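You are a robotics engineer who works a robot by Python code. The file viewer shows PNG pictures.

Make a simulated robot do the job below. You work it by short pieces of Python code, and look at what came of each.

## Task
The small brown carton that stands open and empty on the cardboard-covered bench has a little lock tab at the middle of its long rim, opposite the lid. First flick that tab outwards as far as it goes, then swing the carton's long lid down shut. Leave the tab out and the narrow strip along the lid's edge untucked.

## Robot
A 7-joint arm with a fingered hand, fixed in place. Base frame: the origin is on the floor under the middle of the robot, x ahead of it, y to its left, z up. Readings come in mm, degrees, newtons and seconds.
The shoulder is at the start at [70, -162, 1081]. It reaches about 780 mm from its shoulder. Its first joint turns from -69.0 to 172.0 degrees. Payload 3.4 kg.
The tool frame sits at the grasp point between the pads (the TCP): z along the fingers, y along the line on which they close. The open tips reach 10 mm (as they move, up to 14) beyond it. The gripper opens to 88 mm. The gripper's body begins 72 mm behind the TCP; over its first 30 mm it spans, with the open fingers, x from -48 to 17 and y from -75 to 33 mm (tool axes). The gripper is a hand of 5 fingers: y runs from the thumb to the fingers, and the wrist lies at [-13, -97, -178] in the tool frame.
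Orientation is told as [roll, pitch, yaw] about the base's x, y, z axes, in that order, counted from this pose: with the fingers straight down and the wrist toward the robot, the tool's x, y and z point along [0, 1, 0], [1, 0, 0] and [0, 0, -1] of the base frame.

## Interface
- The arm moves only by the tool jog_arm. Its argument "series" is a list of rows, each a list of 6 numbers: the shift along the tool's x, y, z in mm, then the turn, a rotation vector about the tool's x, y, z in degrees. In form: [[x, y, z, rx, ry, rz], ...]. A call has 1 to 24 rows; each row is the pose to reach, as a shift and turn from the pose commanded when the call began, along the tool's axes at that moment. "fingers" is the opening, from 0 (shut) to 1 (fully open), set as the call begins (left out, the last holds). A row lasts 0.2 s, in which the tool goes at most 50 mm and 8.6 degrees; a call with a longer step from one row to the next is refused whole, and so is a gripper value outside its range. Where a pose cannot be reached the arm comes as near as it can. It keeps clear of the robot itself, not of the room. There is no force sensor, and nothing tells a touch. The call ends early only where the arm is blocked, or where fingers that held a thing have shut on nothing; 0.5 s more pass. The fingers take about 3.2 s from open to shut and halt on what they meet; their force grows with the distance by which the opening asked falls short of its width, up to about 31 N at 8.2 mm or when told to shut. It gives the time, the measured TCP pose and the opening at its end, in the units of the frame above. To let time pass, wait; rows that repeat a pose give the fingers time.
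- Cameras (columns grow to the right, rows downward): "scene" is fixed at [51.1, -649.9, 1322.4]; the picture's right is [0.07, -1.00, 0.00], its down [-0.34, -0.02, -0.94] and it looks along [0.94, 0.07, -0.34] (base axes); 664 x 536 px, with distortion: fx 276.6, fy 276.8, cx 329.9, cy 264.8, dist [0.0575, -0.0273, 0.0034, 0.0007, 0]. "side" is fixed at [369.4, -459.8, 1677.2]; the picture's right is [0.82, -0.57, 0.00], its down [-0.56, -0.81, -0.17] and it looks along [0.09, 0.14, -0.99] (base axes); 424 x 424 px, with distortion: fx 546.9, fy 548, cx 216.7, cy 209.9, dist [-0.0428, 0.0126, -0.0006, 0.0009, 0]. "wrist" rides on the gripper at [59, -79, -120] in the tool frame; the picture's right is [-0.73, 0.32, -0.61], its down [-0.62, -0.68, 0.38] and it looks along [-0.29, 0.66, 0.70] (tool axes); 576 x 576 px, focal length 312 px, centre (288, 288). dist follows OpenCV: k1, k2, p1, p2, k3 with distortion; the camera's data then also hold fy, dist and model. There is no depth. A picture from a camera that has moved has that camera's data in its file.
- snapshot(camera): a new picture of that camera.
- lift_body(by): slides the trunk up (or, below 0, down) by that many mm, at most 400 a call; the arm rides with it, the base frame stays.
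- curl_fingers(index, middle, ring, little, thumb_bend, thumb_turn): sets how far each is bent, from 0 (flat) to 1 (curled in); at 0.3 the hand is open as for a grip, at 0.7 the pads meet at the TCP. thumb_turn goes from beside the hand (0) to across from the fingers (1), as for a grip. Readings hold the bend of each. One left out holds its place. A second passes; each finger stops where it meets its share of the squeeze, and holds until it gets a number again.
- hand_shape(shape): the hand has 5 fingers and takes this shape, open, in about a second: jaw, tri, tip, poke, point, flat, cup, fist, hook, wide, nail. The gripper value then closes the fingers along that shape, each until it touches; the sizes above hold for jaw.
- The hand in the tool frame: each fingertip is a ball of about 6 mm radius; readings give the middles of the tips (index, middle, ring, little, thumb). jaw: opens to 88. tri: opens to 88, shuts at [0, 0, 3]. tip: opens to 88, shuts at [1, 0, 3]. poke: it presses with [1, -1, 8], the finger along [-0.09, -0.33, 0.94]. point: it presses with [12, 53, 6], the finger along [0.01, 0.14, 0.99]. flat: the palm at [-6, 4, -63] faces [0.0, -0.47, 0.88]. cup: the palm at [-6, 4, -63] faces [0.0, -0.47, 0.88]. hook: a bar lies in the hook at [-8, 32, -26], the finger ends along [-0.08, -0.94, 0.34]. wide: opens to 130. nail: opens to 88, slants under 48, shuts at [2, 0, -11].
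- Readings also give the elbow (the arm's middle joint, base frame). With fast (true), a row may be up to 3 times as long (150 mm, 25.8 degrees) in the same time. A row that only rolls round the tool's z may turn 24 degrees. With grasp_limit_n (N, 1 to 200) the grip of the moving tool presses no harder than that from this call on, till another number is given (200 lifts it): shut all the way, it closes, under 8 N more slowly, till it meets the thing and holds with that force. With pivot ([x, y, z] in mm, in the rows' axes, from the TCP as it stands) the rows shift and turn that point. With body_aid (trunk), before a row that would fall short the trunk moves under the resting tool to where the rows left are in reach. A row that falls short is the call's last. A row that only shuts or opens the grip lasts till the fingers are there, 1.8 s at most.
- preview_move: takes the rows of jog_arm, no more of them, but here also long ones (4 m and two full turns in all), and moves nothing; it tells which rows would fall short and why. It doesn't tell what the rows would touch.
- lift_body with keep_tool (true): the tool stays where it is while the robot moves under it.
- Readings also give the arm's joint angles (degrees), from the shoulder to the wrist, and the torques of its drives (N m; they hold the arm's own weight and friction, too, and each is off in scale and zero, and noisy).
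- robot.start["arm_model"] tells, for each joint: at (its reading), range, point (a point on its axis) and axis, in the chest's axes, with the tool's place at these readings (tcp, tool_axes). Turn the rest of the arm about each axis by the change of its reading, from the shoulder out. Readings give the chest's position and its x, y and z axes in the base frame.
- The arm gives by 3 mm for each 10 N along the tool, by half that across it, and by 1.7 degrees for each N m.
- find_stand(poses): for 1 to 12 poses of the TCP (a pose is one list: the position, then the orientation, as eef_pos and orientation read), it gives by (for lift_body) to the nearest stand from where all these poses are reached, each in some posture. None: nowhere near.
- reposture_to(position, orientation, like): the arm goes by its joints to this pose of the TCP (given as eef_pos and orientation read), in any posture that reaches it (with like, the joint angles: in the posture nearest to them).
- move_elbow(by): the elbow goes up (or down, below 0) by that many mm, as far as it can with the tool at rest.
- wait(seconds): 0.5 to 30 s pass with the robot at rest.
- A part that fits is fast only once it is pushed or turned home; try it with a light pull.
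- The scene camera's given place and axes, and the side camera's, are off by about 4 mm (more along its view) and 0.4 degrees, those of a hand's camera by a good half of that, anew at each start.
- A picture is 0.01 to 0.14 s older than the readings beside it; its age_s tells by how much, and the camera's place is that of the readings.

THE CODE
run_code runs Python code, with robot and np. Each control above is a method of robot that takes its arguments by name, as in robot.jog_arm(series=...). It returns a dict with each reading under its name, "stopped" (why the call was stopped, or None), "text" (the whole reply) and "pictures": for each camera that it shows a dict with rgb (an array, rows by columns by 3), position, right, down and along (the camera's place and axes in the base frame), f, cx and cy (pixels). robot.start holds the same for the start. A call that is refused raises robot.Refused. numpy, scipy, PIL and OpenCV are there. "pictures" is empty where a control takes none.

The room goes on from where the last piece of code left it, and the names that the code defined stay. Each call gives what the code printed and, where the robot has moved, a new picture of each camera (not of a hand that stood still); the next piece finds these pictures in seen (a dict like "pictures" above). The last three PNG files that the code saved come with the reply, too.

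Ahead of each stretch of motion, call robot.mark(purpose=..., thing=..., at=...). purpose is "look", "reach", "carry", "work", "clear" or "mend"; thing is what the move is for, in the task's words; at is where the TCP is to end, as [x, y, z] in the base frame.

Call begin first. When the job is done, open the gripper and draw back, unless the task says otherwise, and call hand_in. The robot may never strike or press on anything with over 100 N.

Request:
begin()

```text
The code runs in /workdir/runs/start0.
t: 0.0
eef_pos: [318.7, -446.3, 1124.1]
orientation: [0.1, 0.1, 0.1]
grip_width: 87.8
shape: jaw
bend: [0.3, 0.3, 0.3, 0.3, 0.3, 0.97]
fingertips: [[4.9, 49.3, 2.8], [-8.7, 49.7, 2.5], [-23.0, 49.9, -1.1], [-36.2, 48.5, -16.3], [-0.3, -50.0, 0.6]]
joint angles: [25.3, 146.9, -36.7, 103.8, -24.4, 48.3, 151.6]
joint torques: [0.75, 6.16, 2.71, -2.12, 0.25, -0.55, 0.07]
elbow: [-16.1, -345.0, 1314.9]
trunk travel left (down, up): [-567.0, 373.0]
chest position: [-1.2, -2.7, 1081.9]
chest axes: [[1.0, 0.0, 0.0004], [0.0, 1.0, 0.0022], [-0.0004, -0.0022, 1.0]]
at 0 s; pictures: scene, wrist, side
```

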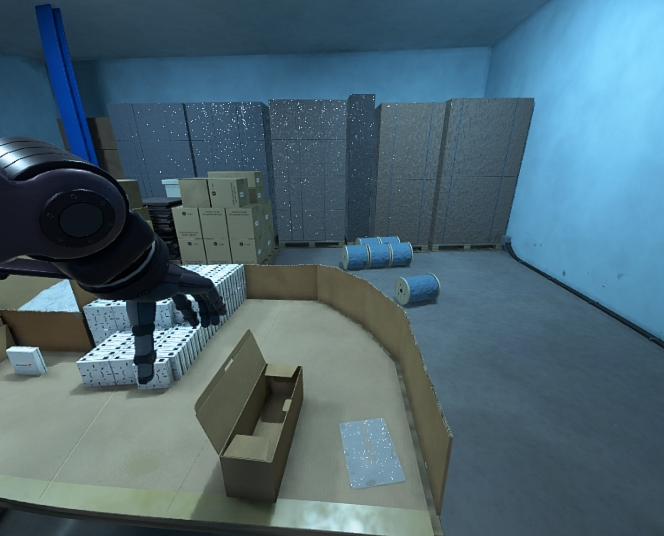

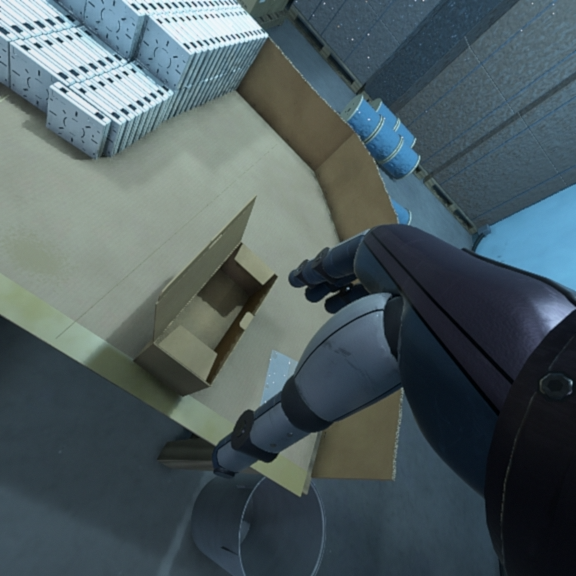

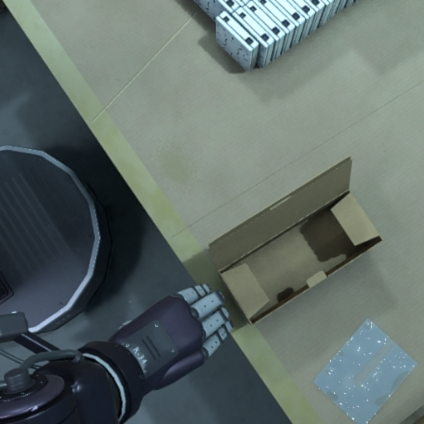

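```python
from PIL import Image
import cv2, json
S=robot.start
print(S.keys())
for k,v in S['pictures'].items():
    print(k,{a:b for a,b in v.items() if a!='rgb'})
print(S['arm_model'])
def crop(p,box,sc,name):
    im=Image.fromarray(p['rgb']).crop(box); im=im.resize((im.width*sc,im.height*sc),Image.BICUBIC); im.save(name)
P=S['pictures']
crop(P['scene'],(180,315,330,515),6,'a.png')
crop(P['wrist'],(125,185,295,405),5,'b.png')
crop(P['side'],(195,145,395,335),5,'c.png')
```

```text
dict_keys(['stopped', 'text', 't', 'eef_pos', 'orientation', 'grip_width', 'shape', 'bend', 'fingertips', 'joint angles', 'joint torques', 'elbow', 'trunk travel left (down, up)', 'chest position', 'chest axes', 'pictures', 'arm_model'])
scene {'position': array([  51.1, -649.9, 1322.4]), 'right': array([ 0.0714, -0.9974,  0.    ]), 'down': array([-0.3401, -0.0244, -0.9401]), 'along': array([ 0.9377,  0.0672, -0.341 ]), 'f': 276.6, 'cx': 329.9, 'cy': 264.8, 'fy': 276.8, 'dist': array([ 0.0575, -0.0273,  0.0034,  0.0007,  0.    ]), 'model': 'radial', 'age_s': 0.064}
wrist {'position': array([ 238.1, -387.5, 1244.5]), 'right': array([ 0.3248, -0.726 ,  0.6063]), 'down': array([-0.68  , -0.6247, -0.3838]), 'along': array([ 0.6574, -0.2876, -0.6965]), 'f': 312.4, 'cx': 288.0, 'cy': 288.0, 'age_s': 0.092}
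side {'position': array([ 369.4, -459.8, 1677.2]), 'right': array([ 0.8197, -0.5728,  0.    ]), 'down': array([-0.5649, -0.8084, -0.1653]), 'along': array([ 0.0947,  0.1355, -0.9862]), 'f': 546.9, 'cx': 216.7, 'cy': 209.9, 'fy': 548.0, 'dist': array([-0.0428,  0.0126, -0.0006,  0.0009,  0.    ]), 'model': 'radial', 'age_s': 0.084}
{'at': [25.27, 146.89, -36.66, 103.85, -24.35, 48.35, 151.59], 'range': [[-66.0, 170.0], [-23.0, 147.0], [-147.0, 147.0], [2.0, 144.0], [-164.0, 164.0], [-81.0, 81.0], [-172.0, 172.0]], 'point': [[70.5, -92.7, 0.2], [70.5, -159.2, 0.3], [37.4, -209.7, 70.7], [-15.2, -341.7, 236.1], [58.1, -389.9, 246.2], [222.3, -453.0, 222.3], [255.4, -453.1, 178.3]], 'axis': [[0.0, -1.0, 0.0022], [-0.9045, -0.001, -0.4265], [-0.3572, -0.5446, 0.7588], [0.3532, 0.6734, 0.6495], [0.925, -0.3552, -0.1348], [0.3794, 0.8808, 0.2831], [0.6012, -0.0021, -0.7991]], 'slides': [False, False, False, False, False, False, False], 'tcp': [319.0, -440.9, 44.3], 'tool_axes': [[-0.0009, 1.0, -0.0033], [1.0, 0.0009, -0.0008], [-0.0008, -0.0033, -1.0]]}
at 0 s; pictures: a.png, b.png, c.png
```

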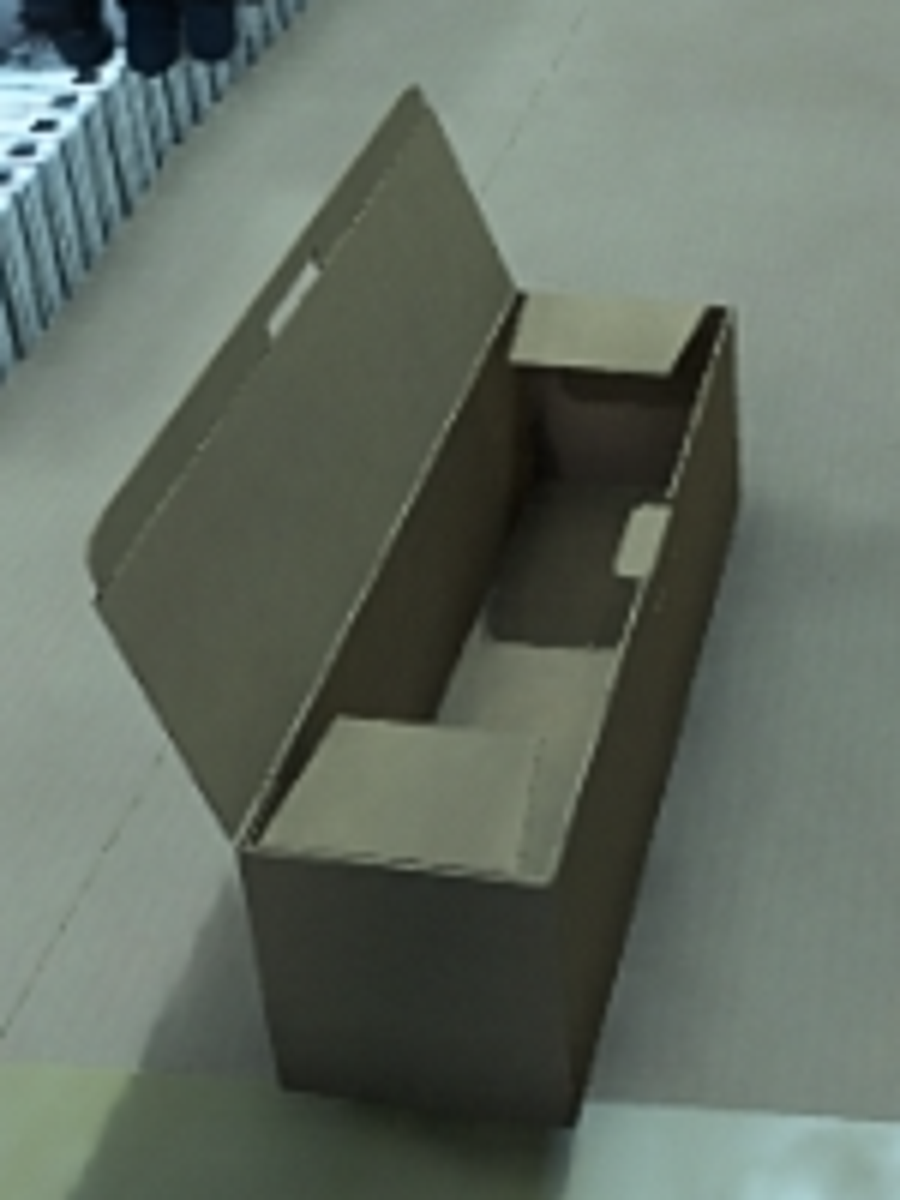

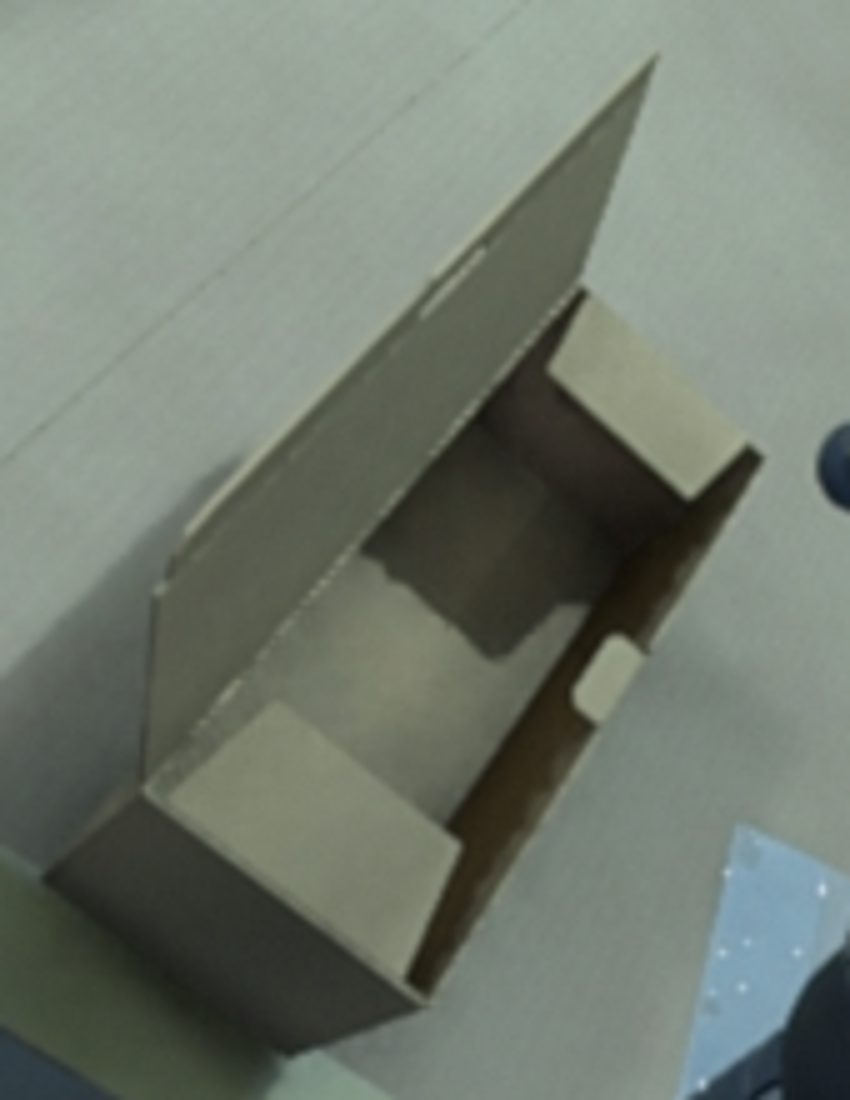

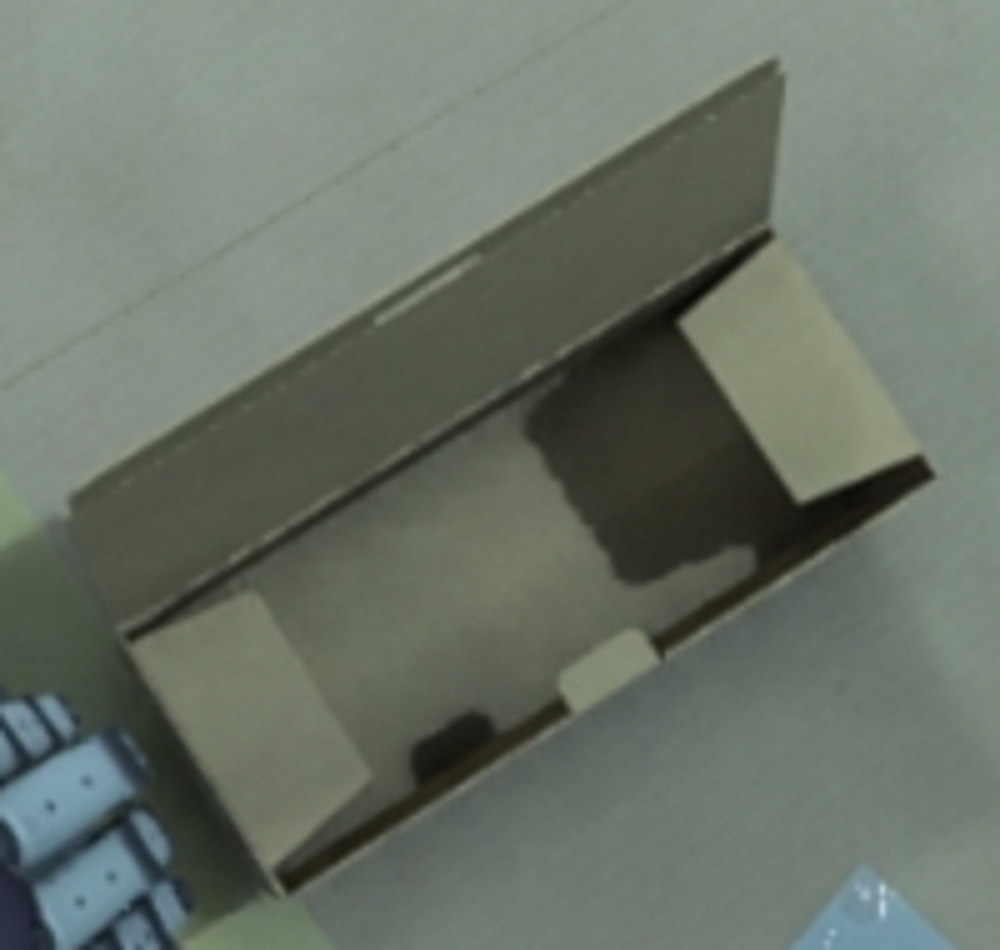

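```python
def Kd(p):
    K=np.array([[p['f'],0,p['cx']],[0,p.get('fy',p['f']),p['cy']],[0,0,1.]])
    return K,np.array(p.get('dist',np.zeros(5)),float)
def Rc(p): return np.array([p['right'],p['down'],p['along']])
def ray(p,uv):
    K,d=Kd(p); n=cv2.undistortPoints(np.array([[uv]],float),K,d)[0,0]
    r=Rc(p).T@np.array([n[0],n[1],1]); return np.array(p['position']),r/np.linalg.norm(r)
def proj(p,X):
    K,d=Kd(p); X=np.atleast_2d(np.array(X,float)); c=(X-p['position'])@Rc(p).T
    return cv2.projectPoints(c,np.zeros(3),np.zeros(3),K,d)[0][:,0]
def tri(obs):
    A=np.zeros((3,3));b=np.zeros(3)
    for p,uv in obs:
        o,r=ray(p,uv); M=np.eye(3)-np.outer(r,r); A+=M;b+=M@o
    X=np.linalg.solve(A,b)
    return X,[np.round(proj(p,X)[0]-uv,1) for p,uv in obs]
def cc(box,sc,c): return np.array(box[:2])+np.array(c)/sc-0.5
a=lambda *c:(P['scene'],cc((180,315),6,c))
b=lambda *c:(P['wrist'],cc((125,185),5,c))
c=lambda *c:(P['side'],cc((195,145),5,c))
pts={
'nearL':[a(240,848),b(143,790),c(120,630)],
'nearR':[a(553,886),b(427,1005),c(284,897)],
'farR':[a(733,308),b(766,458),c(938,476)],
'farL':[a(518,290),b(583,285),c(770,226)],
'lidNear':[a(95,600),b(155,595),c(68,516)],
'lidFar':[a(420,95),b(657,62),c(785,72)],
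'stripFar':[a(414,85),b(658,52),c(777,58)],
'tabRootNear':[a(646,578),b(600,725),c(572,714)],
'tabRootFar':[a(671,507),b(645,657),c(661,662)],
'tabTipNear':[a(613,574),b(568,697),c(553,677)],
'tabTipFar':[a(636,504),b(615,628),c(638,624)],
'botNearL':[a(281,1088),b(44,880)],
'botNearR':[a(577,1127),b(290,1057)],
'slotN':[a(272,335),b(422,316),c(377,322)],
'slotF':[a(318,265),b(485,250),c(481,258)],
'flapN_L':[a(337,717),b(277,701),c(256,591)],
'flapN_R':[a(540,737),b(461,846),c(370,775)],
'flapF_L':[a(510,362),b(548,371),c(679,321)],
'flapF_R':[a(671,373),b(689,498),c(801,503)],
}
X={}
for k,o in pts.items():
    X[k],e=tri(o); print(k,X[k].round(1),e)
```

```text
nearL [ 400.7 -422.9  824.2] [array([-1.3,  0.4]), array([0.5, 1. ]), array([ 1.1, -0.3])]
nearR [ 395.5 -519.3  823.8] [array([-1.5,  0.6]), array([0.2, 0.9]), array([1.6, 0.1])]
farR [ 638.  -531.5  826.7] [array([-1. ,  0.4]), array([0.4, 0.5]), array([1.3, 0.1])]
farL [ 641.5 -437.   829. ] [array([-0.6,  0.2]), array([0.2, 0.4]), array([ 0.7, -0. ])]
lidNear [ 402.7 -392.1  915.9] [array([-0.8,  0.5]), array([1. , 0.3]), array([ 0.4, -0.3])]
lidFar [ 639.8 -404.4  927.9] [array([-0., -0.]), array([0.7, 1.1]), array([-0.5, -1.2])]
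stripFar [ 638.9 -401.8  932.5] [array([-0.4,  0.2]), array([0.6, 0.4]), array([ 0.2, -0.4])]
tabRootNear [ 500.  -524.3  826.2] [array([-1. ,  0.5]), array([0.5, 0.7]), array([ 1.1, -0.2])]
tabRootFar [ 532.  -527.   825.7] [array([-0.8,  0.4]), array([0.5, 0.7]), array([ 0.9, -0.3])]
tabTipNear [ 502.5 -511.6  824.2] [array([-1.1,  0.6]), array([0.8, 0.8]), array([ 1.1, -0.5])]
tabTipFar [ 533.6 -513.3  825. ] [array([-0.8,  0.2]), array([0.5, 1. ]), array([ 0.9, -0.5])]
botNearL [ 403.5 -423.3  715.2] [array([-0.1,  0.2]), array([ 0.2, -0.1])]
botNearR [ 399.7 -520.7  713.1] [array([-0.3,  0.5]), array([ 0.5, -0.3])]
slotN [ 505.4 -398.   920.5] [array([-0.9,  0.1]), array([0.3, 1. ]), array([ 1. , -0.2])]
slotF [ 539.7 -399.8  920.5] [array([-0.9,  0.6]), array([1. , 0.1]), array([ 0.6, -0.1])]
flapN_L [ 441.7 -436.9  827.1] [array([-0.9,  0.3]), array([0.5, 0.8]), array([ 0.7, -0.4])]
flapN_R [ 438.  -503.8  827.6] [array([-1.2,  0.5]), array([0.4, 0.7]), array([ 1.3, -0. ])]
flapF_L [ 600.4 -445.1  827.1] [array([-0.9,  0.2]), array([0.3, 0.6]), array([1., 0.])]
flapF_R [ 597.4 -512.9  827.2] [array([-1. ,  0.4]), array([0.6, 0.7]), array([ 1.1, -0.2])]
at 0 s; pictures: none, as the robot has not moved
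```

```python
from scipy.spatial.transform import Rotation as Ro, Slerp
R0=np.array([[0,1,0],[1,0,0],[0,0,-1.]]).T
def ori2R(o): return Ro.from_euler('xyz',o,degrees=True).as_matrix()@R0
def R2ori(R): return Ro.from_matrix(R@R0.T).as_euler('xyz',degrees=True)
def rot(ax,d): ax=np.array(ax,float); return Ro.from_rotvec(ax/np.linalg.norm(ax)*np.radians(d)).as_matrix()
yawc=-3.1
C=rot([0,0,1],yawc); O=np.array([516.5,-525.3,825.7])
def W(p): return O+C@np.array(p,float)
def Cf(X): return (np.array(X,float)-O)@C
def handR(yaw,tilt,pitch): return C@rot([0,1,0],-pitch)@rot([1,0,0],-tilt)@rot([0,0,1],yaw)@R0
def rows_for(p0,Rr,poses):
    return [list(Rr.T@(p-p0))+list(np.degrees(Ro.from_matrix(Rr.T@R).as_rotvec())) for p,R in poses]
tip=np.array([12,52.2,0.]); dist=np.array([0.01,0.14,0.99])
p0=np.array(S['eef_pos']);Rs=ori2R(S['orientation'])
for y,t,pp in [(90,48,35),(90,48,25),(75,48,25),(60,48,20),(60,48,10),(45,48,10)]:
    R=handR(y,t,pp); d=C.T@R@dist
    print((y,t,pp),'ori',R2ori(R).round(0),'turn',np.degrees(Ro.from_matrix(Rs.T@R).magnitude()).round(0),'d',d.round(2),'alpha',np.degrees(np.arctan2(-d[1],-d[2])).round(0))
    for n,q in dict(cam=[59,-79,-120],wrist=[-13,-97,-178],fist=[-9,6,-20],thumb=[0,-10,-10]).items(): print('   ',n,(C.T@R@(np.array(q)-tip)).round(0),end='')
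    print()
    poses=[(W(q)-R@tip,R) for q in [(0,40,40),(0,9,-20),(0,-12,6),(0,20,130),(0,150,130),(0,135,75),(0,96,85),(0,17,8)]]
    print(robot.preview_move(series=rows_for(p0,Rs,poses))['text'])
crop(P['scene'],(100,230,260,400),6,'a.png')
```

```text
(90, 48, 35) ori [-46.  37.  54.] turn 88.0 d [ 0.43 -0.64 -0.63] alpha 45.0
    cam [-140.    1.  119.]    wrist [-111.   32.  203.]    fist [-10. -16.  51.]    thumb [-21. -34.  50.]
every row is in reach
fingertips at the last pose, as now bent (base frame): [[522.0, -511.0, 839.0], [535.0, -512.0, 846.0], [545.0, -510.0, 856.0], [549.0, -500.0, 873.0], [480.0, -574.0, 903.0]]
(90, 48, 25) ori [-35.  42.  62.] turn 90.0 d [ 0.31 -0.64 -0.7 ] alpha 43.0
    cam [-118.    1.  141.]    wrist [-75.  32. 219.]    fist [ -1. -16.  52.]    thumb [-11. -34.  53.]
every row is in reach
fingertips at the last pose, as now bent (base frame): [[523.0, -511.0, 838.0], [537.0, -512.0, 843.0], [548.0, -511.0, 850.0], [556.0, -500.0, 867.0], [493.0, -575.0, 907.0]]
(75, 48, 25) ori [-44.  33.  47.] turn 79.0 d [ 0.35 -0.64 -0.68] alpha 43.0
    cam [-142.   13.  116.]    wrist [-111.   32.  203.]    fist [-14. -19.  49.]    thumb [-27. -35.  47.]
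every row is in reach
fingertips at the last pose, as now bent (base frame): [[522.0, -512.0, 839.0], [533.0, -515.0, 846.0], [544.0, -516.0, 856.0], [549.0, -508.0, 874.0], [469.0, -574.0, 896.0]]
(60, 48, 20) ori [-46.  26.  37.] turn 69.0 d [ 0.32 -0.65 -0.69] alpha 43.0
    cam [-150.   29.  102.]    wrist [-127.   37.  193.]    fist [-22. -19.  46.]    thumb [-37. -33.  41.]
every row is in reach
fingertips at the last pose, as now bent (base frame): [[520.0, -513.0, 839.0], [531.0, -519.0, 847.0], [539.0, -522.0, 858.0], [543.0, -515.0, 877.0], [452.0, -568.0, 885.0]]
(60, 48, 10) ori [-38.  33.  41.] turn 70.0 d [ 0.19 -0.65 -0.73] alpha 42.0
    cam [-130.   29.  127.]    wrist [-91.  37. 212.]    fist [-14. -19.  49.]    thumb [-29. -33.  47.]
every row is in reach
fingertips at the last pose, as now bent (base frame): [[521.0, -513.0, 838.0], [533.0, -519.0, 844.0], [543.0, -522.0, 853.0], [551.0, -516.0, 872.0], [462.0, -568.0, 896.0]]
(45, 48, 10) ori [-44.  23.  28.] turn 61.0 d [ 0.22 -0.66 -0.71] alpha 43.0
    cam [-146.   49.  101.]    wrist [-123.   50.  192.]    fist [-26. -17.  45.]    thumb [-43. -28.  39.]
every row is in reach
fingertips at the last pose, as now bent (base frame): [[519.0, -514.0, 838.0], [528.0, -521.0, 846.0], [536.0, -526.0, 857.0], [541.0, -521.0, 877.0], [442.0, -558.0, 881.0]]
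at 0 s; pictures: scene, wrist, side, a.png
```

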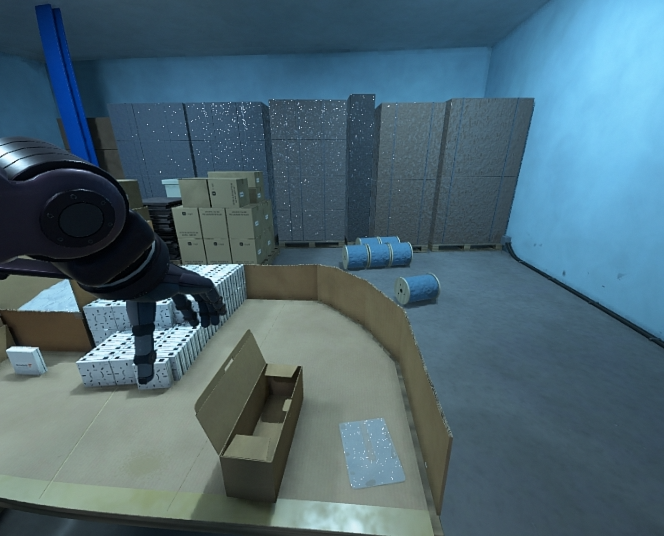

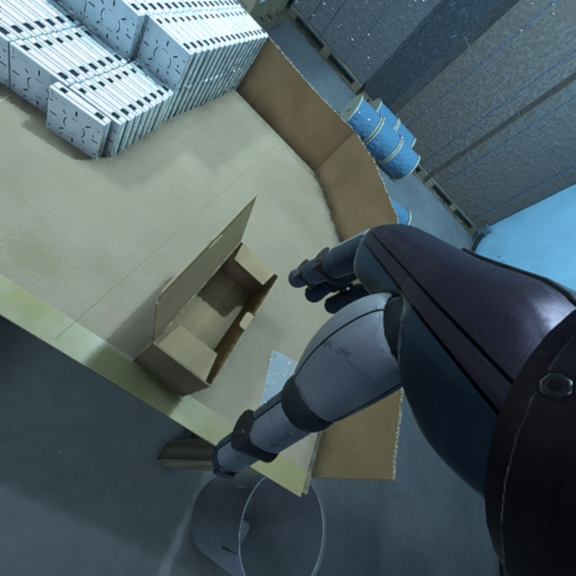

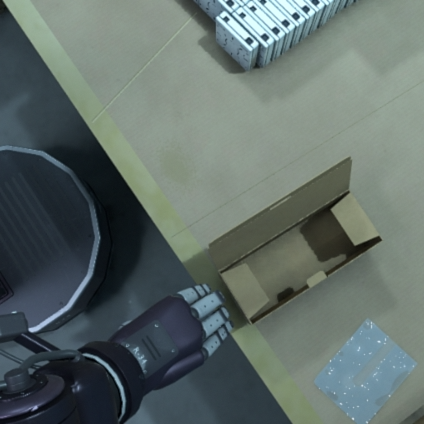

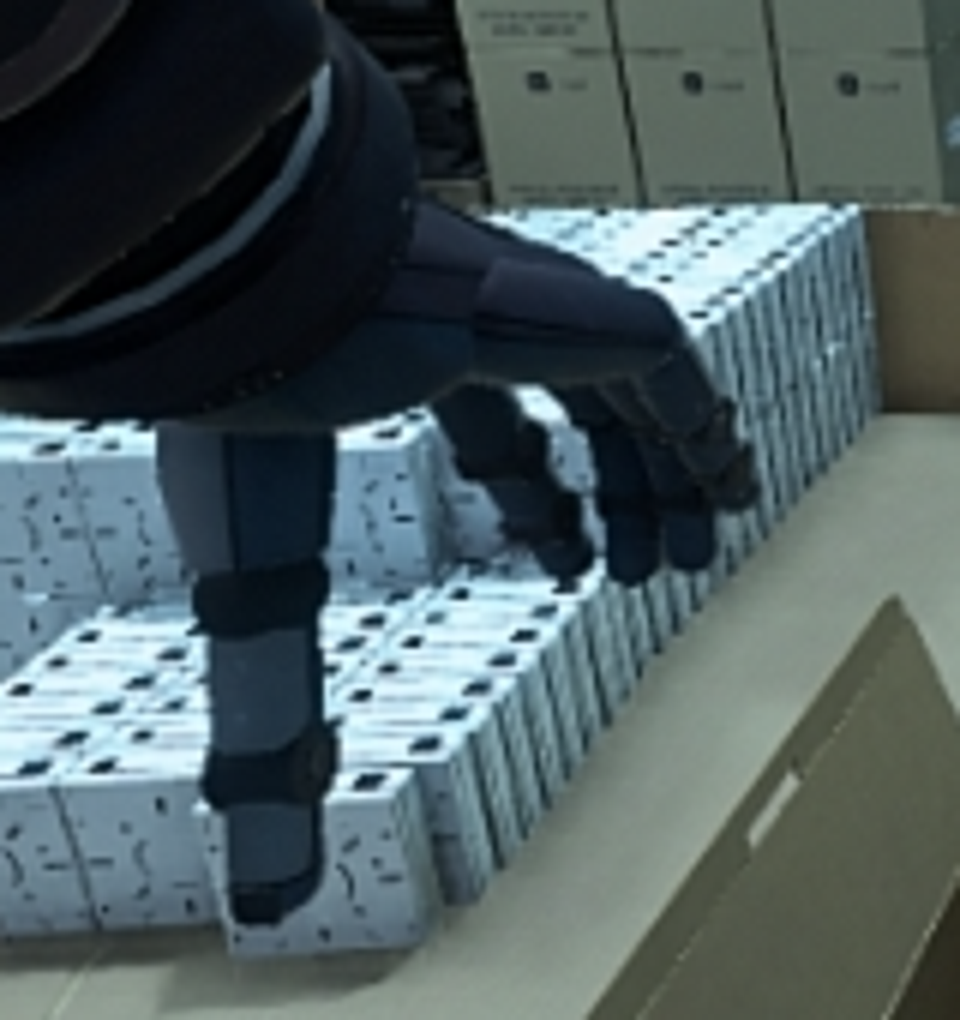

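```python
RH=handR(75,48,18)
hov=W((-8,32,28))-RH@tip
robot.mark(purpose="reach",thing="lock tab",at=[float(v) for v in hov])
r=robot.hand_shape(shape="point"); print(r['text'])
```

```text
t: 1.6
eef_pos: [319.1, -446.4, 1123.9]
orientation: [0.1, 0.1, 0.0]
grip_width: 0.3
shape: point
bend: [0.25, 0.98, 0.97, 0.96, 0.87, 0.51]
fingertips: [[11.7, 55.9, -2.4], [-8.5, -5.4, -46.5], [-20.9, -9.2, -48.6], [-31.5, -9.1, -51.1], [13.3, 33.9, -20.6]]
joint angles: [25.2, 146.8, -36.7, 103.8, -24.3, 48.3, 151.6]
joint torques: [0.97, 6.35, 2.5, -2.11, 0.22, -0.53, 0.07]
elbow: [-14.8, -345.9, 1314.3]
trunk travel left (down, up): [-567.0, 373.0]
chest position: [-1.2, -2.7, 1081.9]
chest axes: [[1.0, 0.0, 0.0005], [0.0, 1.0, 0.0022], [-0.0005, -0.0022, 1.0]]
at 2 s; pictures: scene, wrist, side
```

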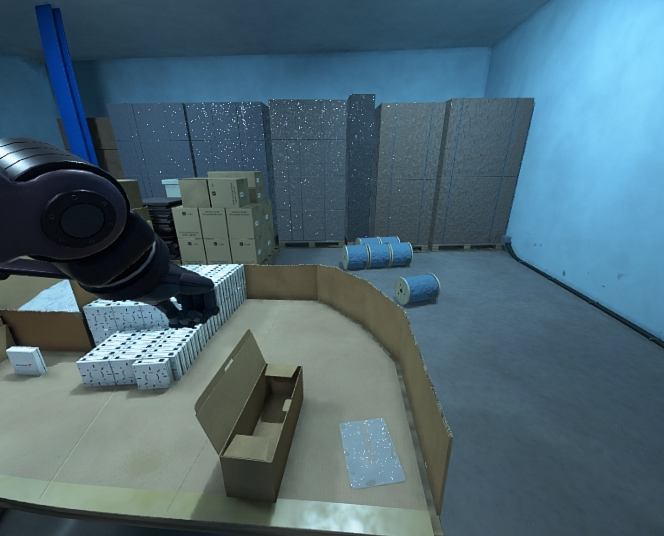

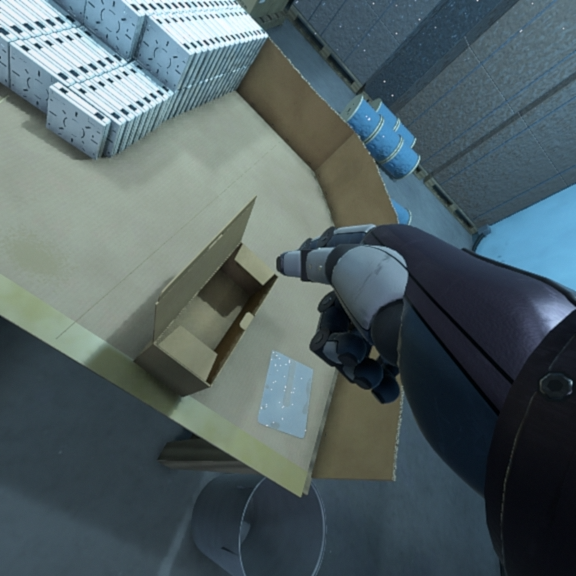

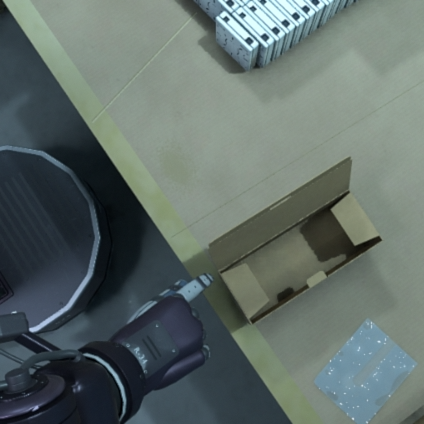

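```python
crop(seen['wrist'],(255,205,425,410),5,'a.png')
crop(seen['scene'],(140,255,240,345),9,'b.png')
crop(P['wrist'],(270,215,400,325),7,'c.png')
tip=np.array(r['fingertips'][0])
for q in r['fingertips']+[[0,-50,1]]: print((C.T@RH@(np.array(q)-tip)).round(0))
```

```text
[0. 0. 0.]
[-20. -10.  75.]
[-12. -13.  84.]
[ -3. -13.  91.]
[-15.  -0.  24.]
[-39. -73.  67.]
at 2 s; pictures: a.png, b.png, c.png
```

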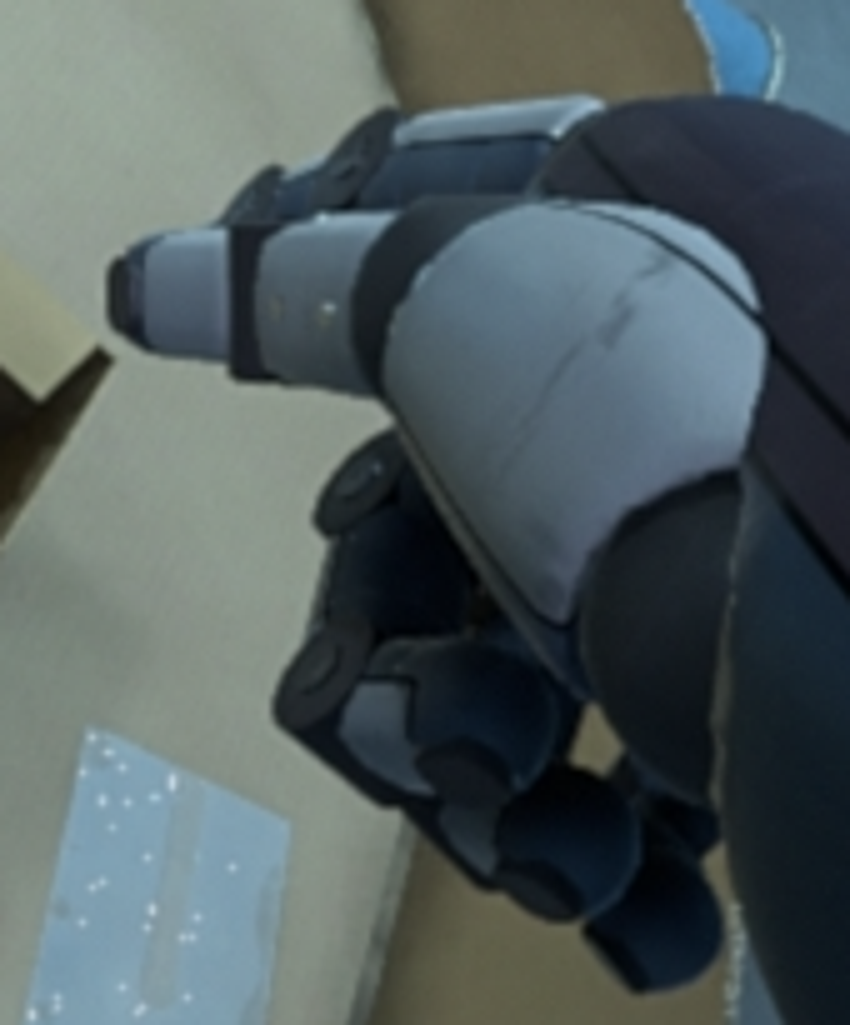

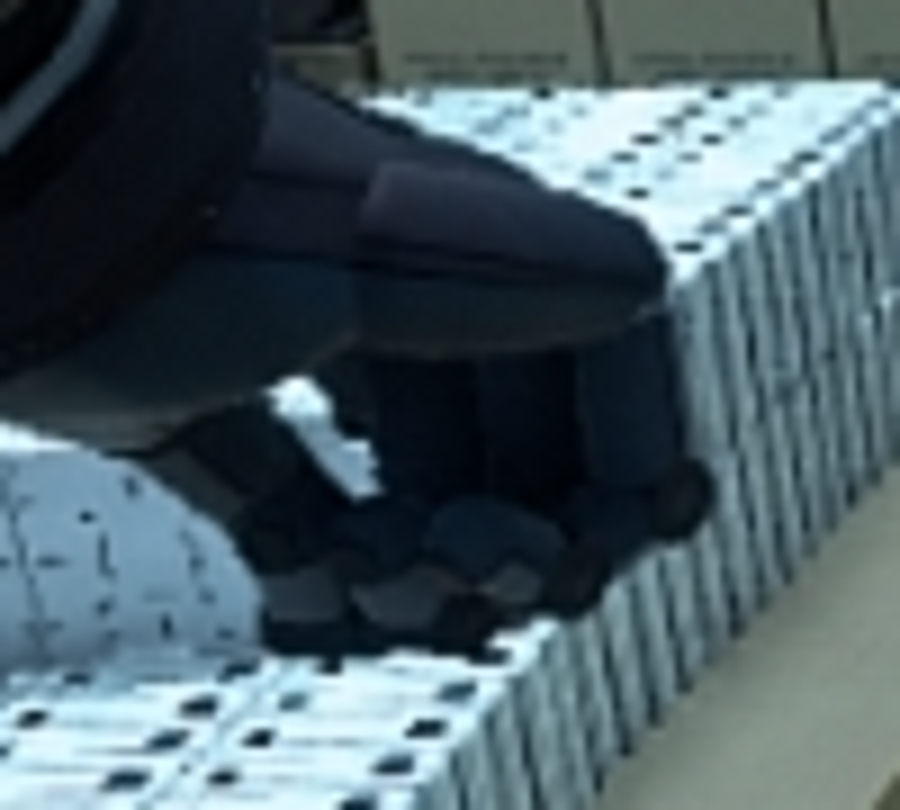

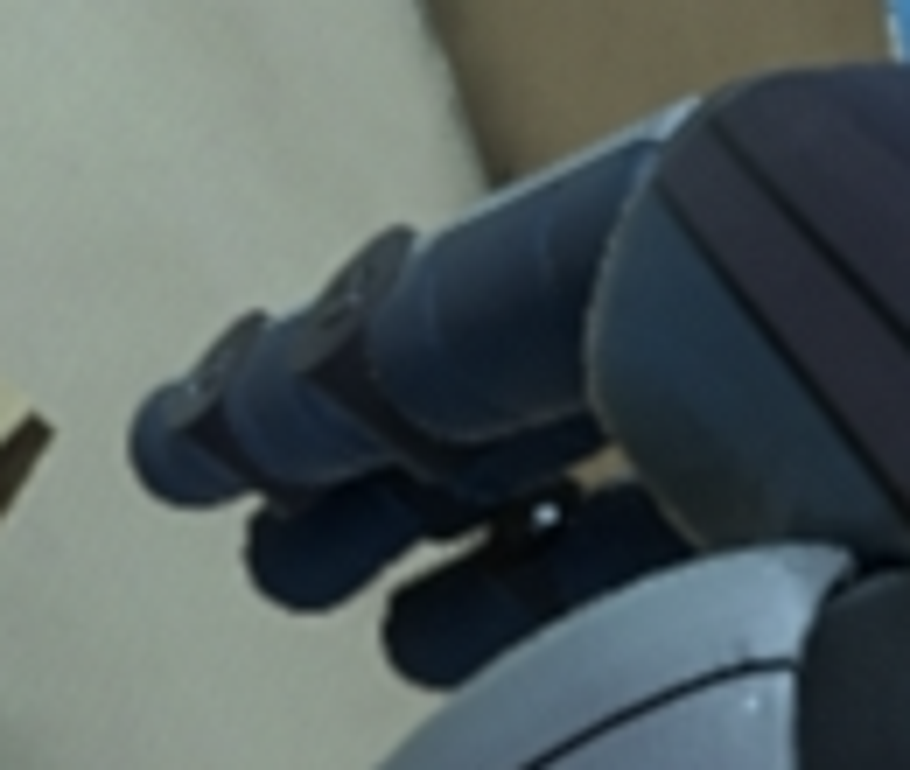

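```python
r=robot.curl_fingers(index=0.33,thumb_bend=0.3,thumb_turn=0.97); print(r['text'])
tip=np.array(r['fingertips'][0])
for q in r['fingertips']: print((C.T@RH@(np.array(q)-tip)).round(0))
w=robot.snapshot(camera='wrist')['pictures']['wrist']
def pose(r): return np.array(r['eef_pos']),ori2R(r['orientation'])
p,R=pose(r)
from PIL import ImageDraw
def over(pic,box,sc,name,pts=[],lines=[],gamma=0.7):
    arr=(255*(pic['rgb']/255.)**gamma).astype(np.uint8)
    im=Image.fromarray(arr).crop(box); im=im.resize((im.width*sc,im.height*sc),Image.BICUBIC); d=ImageDraw.Draw(im)
    f=lambda X:(proj(pic,X)+0.5-np.array(box[:2]))*sc
    for X_ in pts:
        u=f(X_)[0]; d.ellipse([u[0]-3,u[1]-3,u[0]+3,u[1]+3],outline='red')
    for L in lines: d.line([tuple(u) for u in f(L)],fill='yellow')
    im.save(name)
over(w,(270,215,400,325),7,'a.png',[p+R@np.array(q) for q in r['fingertips']],[[p+R@tip,p+R@(tip-[0,0,20])]],0.55)
```

```text
t: 3.2
eef_pos: [319.1, -444.9, 1124.3]
orientation: [0.1, 0.1, 0.1]
grip_width: 79.6
shape: fingers
bend: [0.34, 1.0, 1.0, 1.0, 0.34, 0.96]
fingertips: [[4.6, 43.3, 4.6], [-7.6, -5.8, -47.8], [-21.4, -7.5, -53.6], [-31.4, -7.3, -55.6], [4.4, -50.9, 1.3]]
joint angles: [25.1, 146.9, -36.5, 103.8, -24.3, 48.3, 151.7]
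joint torques: [0.5, 6.35, 2.55, -1.98, 0.24, -0.48, 0.07]
elbow: [-16.4, -344.5, 1316.5]
trunk travel left (down, up): [-567.0, 373.0]
chest position: [-1.2, -2.7, 1081.9]
chest axes: [[1.0, 0.0, 0.0004], [0.0, 1.0, 0.0022], [-0.0004, -0.0022, 1.0]]
[0. 0. 0.]
[-23.   5.  69.]
[-13.   6.  80.]
[-5.  6. 86.]
[-45. -58.  59.]
at 3 s; pictures: scene, wrist, side, a.png
```

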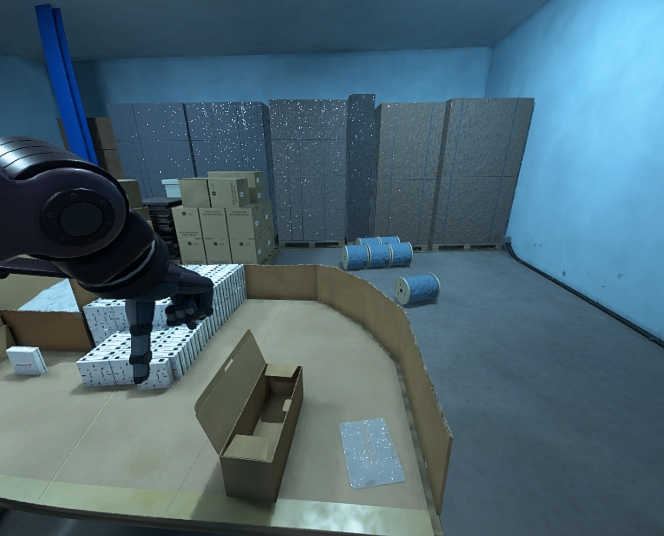

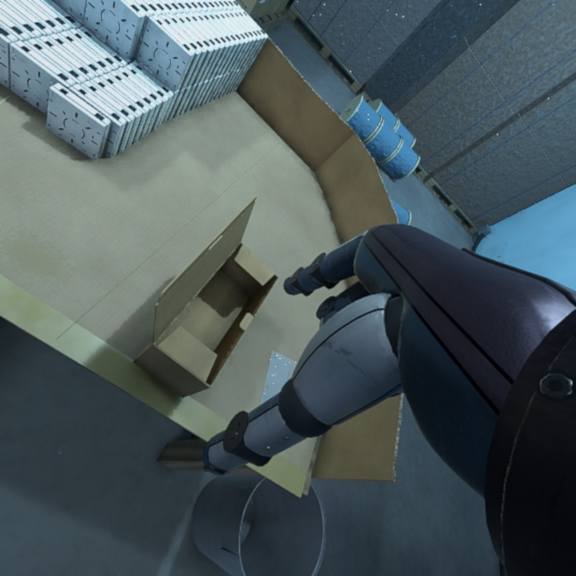

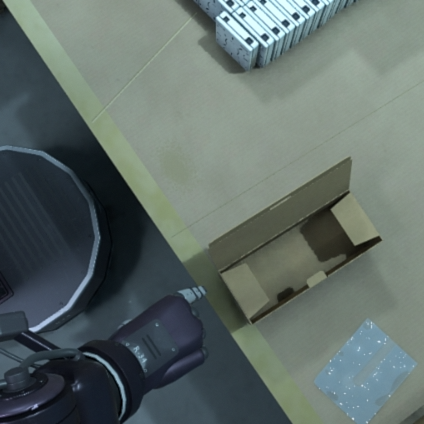

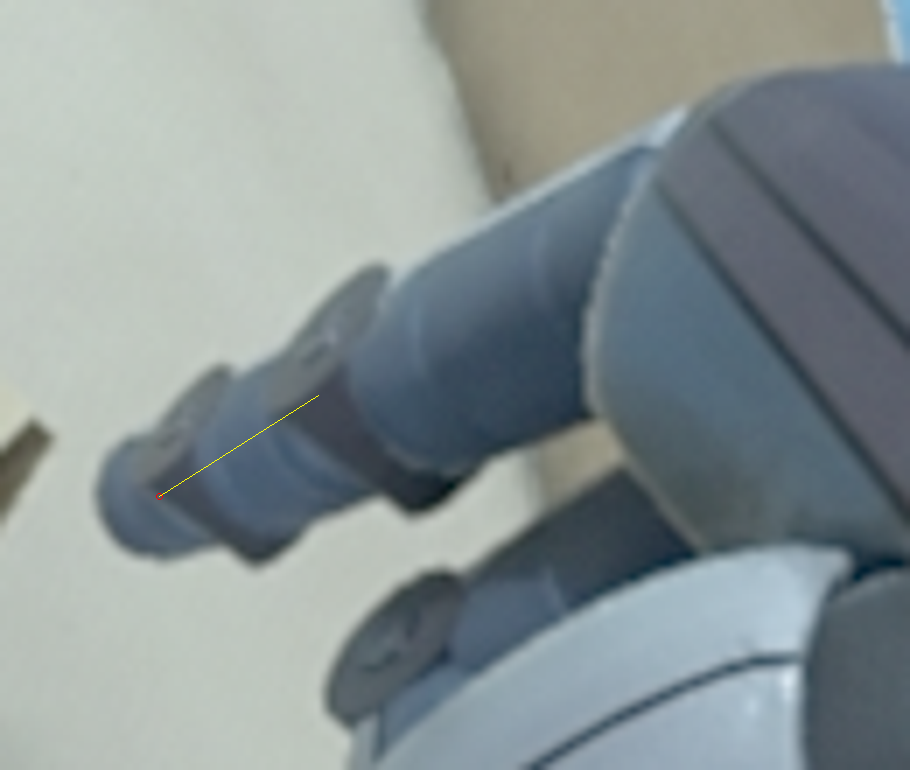

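```python
cmd=[np.array([319.0,-445.9,1124.1]),ori2R([0.1,0.1,0.07])]
hist=[]
def send(poses,preview=False,**kw):
    rows=[[float(x) for x in row] for row in rows_for(cmd[0],cmd[1],poses)]
    if preview: return robot.preview_move(series=rows)
    r=robot.jog_arm(series=rows,**kw)
    cmd[0],cmd[1]=poses[-1]
    p,R=pose(r); t=np.array(r['fingertips'][0])
    print('stopped',r['stopped'],'err',(p-cmd[0]).round(1),np.degrees(Ro.from_matrix(R@cmd[1].T).as_rotvec()).round(2),'tip',t,'tipC',Cf(p+R@t).round(1),'q',r['joint angles'])
    hist.append(r); return r
def tp(q,R): return (W(q)-R@tip,R)
def ease(n): s=np.arange(1,n+1)/n; return s*s*(3-2*s)
RH=handR(75,50,16)
t0=Cf(cmd[0]+cmd[1]@tip); t1=np.array([-6,33,18.])
sl=Slerp([0,1],Ro.from_matrix([cmd[1],RH]))
ctrl=np.array([-30,40,130.])
poses=[tp((1-s)**2*t0+2*s*(1-s)*ctrl+s*s*t1,sl(min(1,s/0.97)).as_matrix()) for s in ease(18)]
print(send(poses,True)['text'])
robot.mark(purpose="reach",thing="lock tab",at=[float(v) for v in poses[-1][0]])
r=send(poses); print(r['text'])
```

```text
every row is in reach
fingertips at the last pose, as now bent (base frame): [[512.0, -490.0, 844.0], [492.0, -483.0, 914.0], [501.0, -483.0, 924.0], [510.0, -482.0, 931.0], [466.0, -545.0, 907.0]]
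stopped None err [ 1.6  0.2 -0.4] [-0.15 -0.    0.18] tip [ 4.6 43.3  4.6] tipC [-4.5 33.3 17.6] q [-42.8, 135.9, -7.3, 86.3, -66.5, 21.0, 120.9]
t: 7.6
eef_pos: [496.2, -515.0, 876.0]
orientation: [-36.6, 39.9, 50.9]
grip_width: 79.6
shape: fingers
bend: [0.34, 1.0, 1.0, 1.0, 0.34, 0.96]
fingertips: [[4.6, 43.3, 4.6], [-7.6, -5.8, -47.8], [-21.4, -7.5, -53.6], [-31.4, -7.3, -55.6], [4.4, -50.9, 1.3]]
joint angles: [-42.8, 135.9, -7.3, 86.3, -66.5, 21.0, 120.9]
joint torques: [8.69, 4.82, 1.16, -1.73, -0.04, -0.34, 0.08]
elbow: [240.5, -379.2, 1222.3]
joints allow a turn about the tool's z of: [10.0, -70.0]
trunk travel left (down, up): [-567.0, 373.0]
chest position: [0.6, -3.5, 1082.0]
chest axes: [[1.0, 0.0, -0.0007], [0.0, 1.0, 0.0023], [0.0007, -0.0023, 1.0]]
at 8 s; pictures: scene, wrist, side
```

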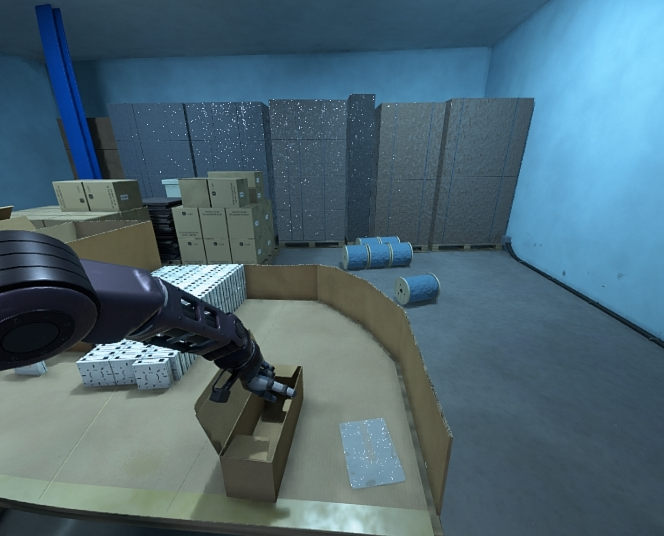

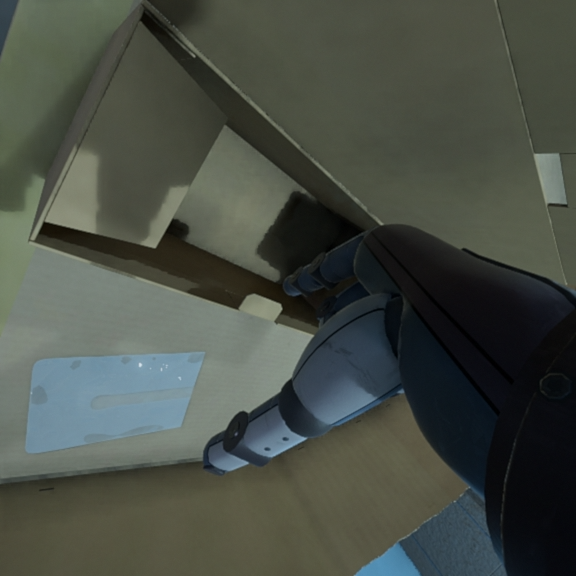

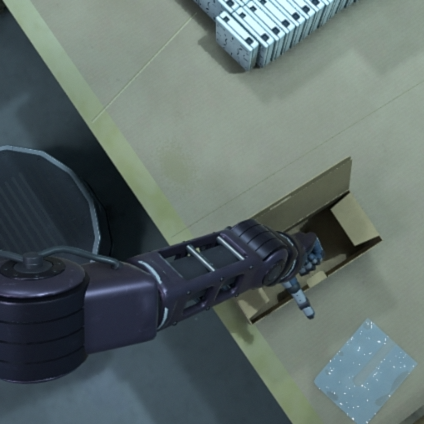

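```python
w1=seen['wrist']; print(Cf(w1['position']))
over(w1,(225,250,335,340),9,'a.png',[X[k] for k in X if k.startswith('tab')]+[pose(r)[0]+pose(r)[1]@tip],[[X['nearR'],X['farR']]])
over(w1,(0,0,280,280),4,'b.png',[X[k] for k in X])
over(seen['scene'],(180,315,330,465),7,'c.png',[pose(r)[0]+pose(r)[1]@tip,w1['position']])
```

```text
[-129.53624279   61.88539248  148.6       ]
at 8 s; pictures: a.png, b.png, c.png
```

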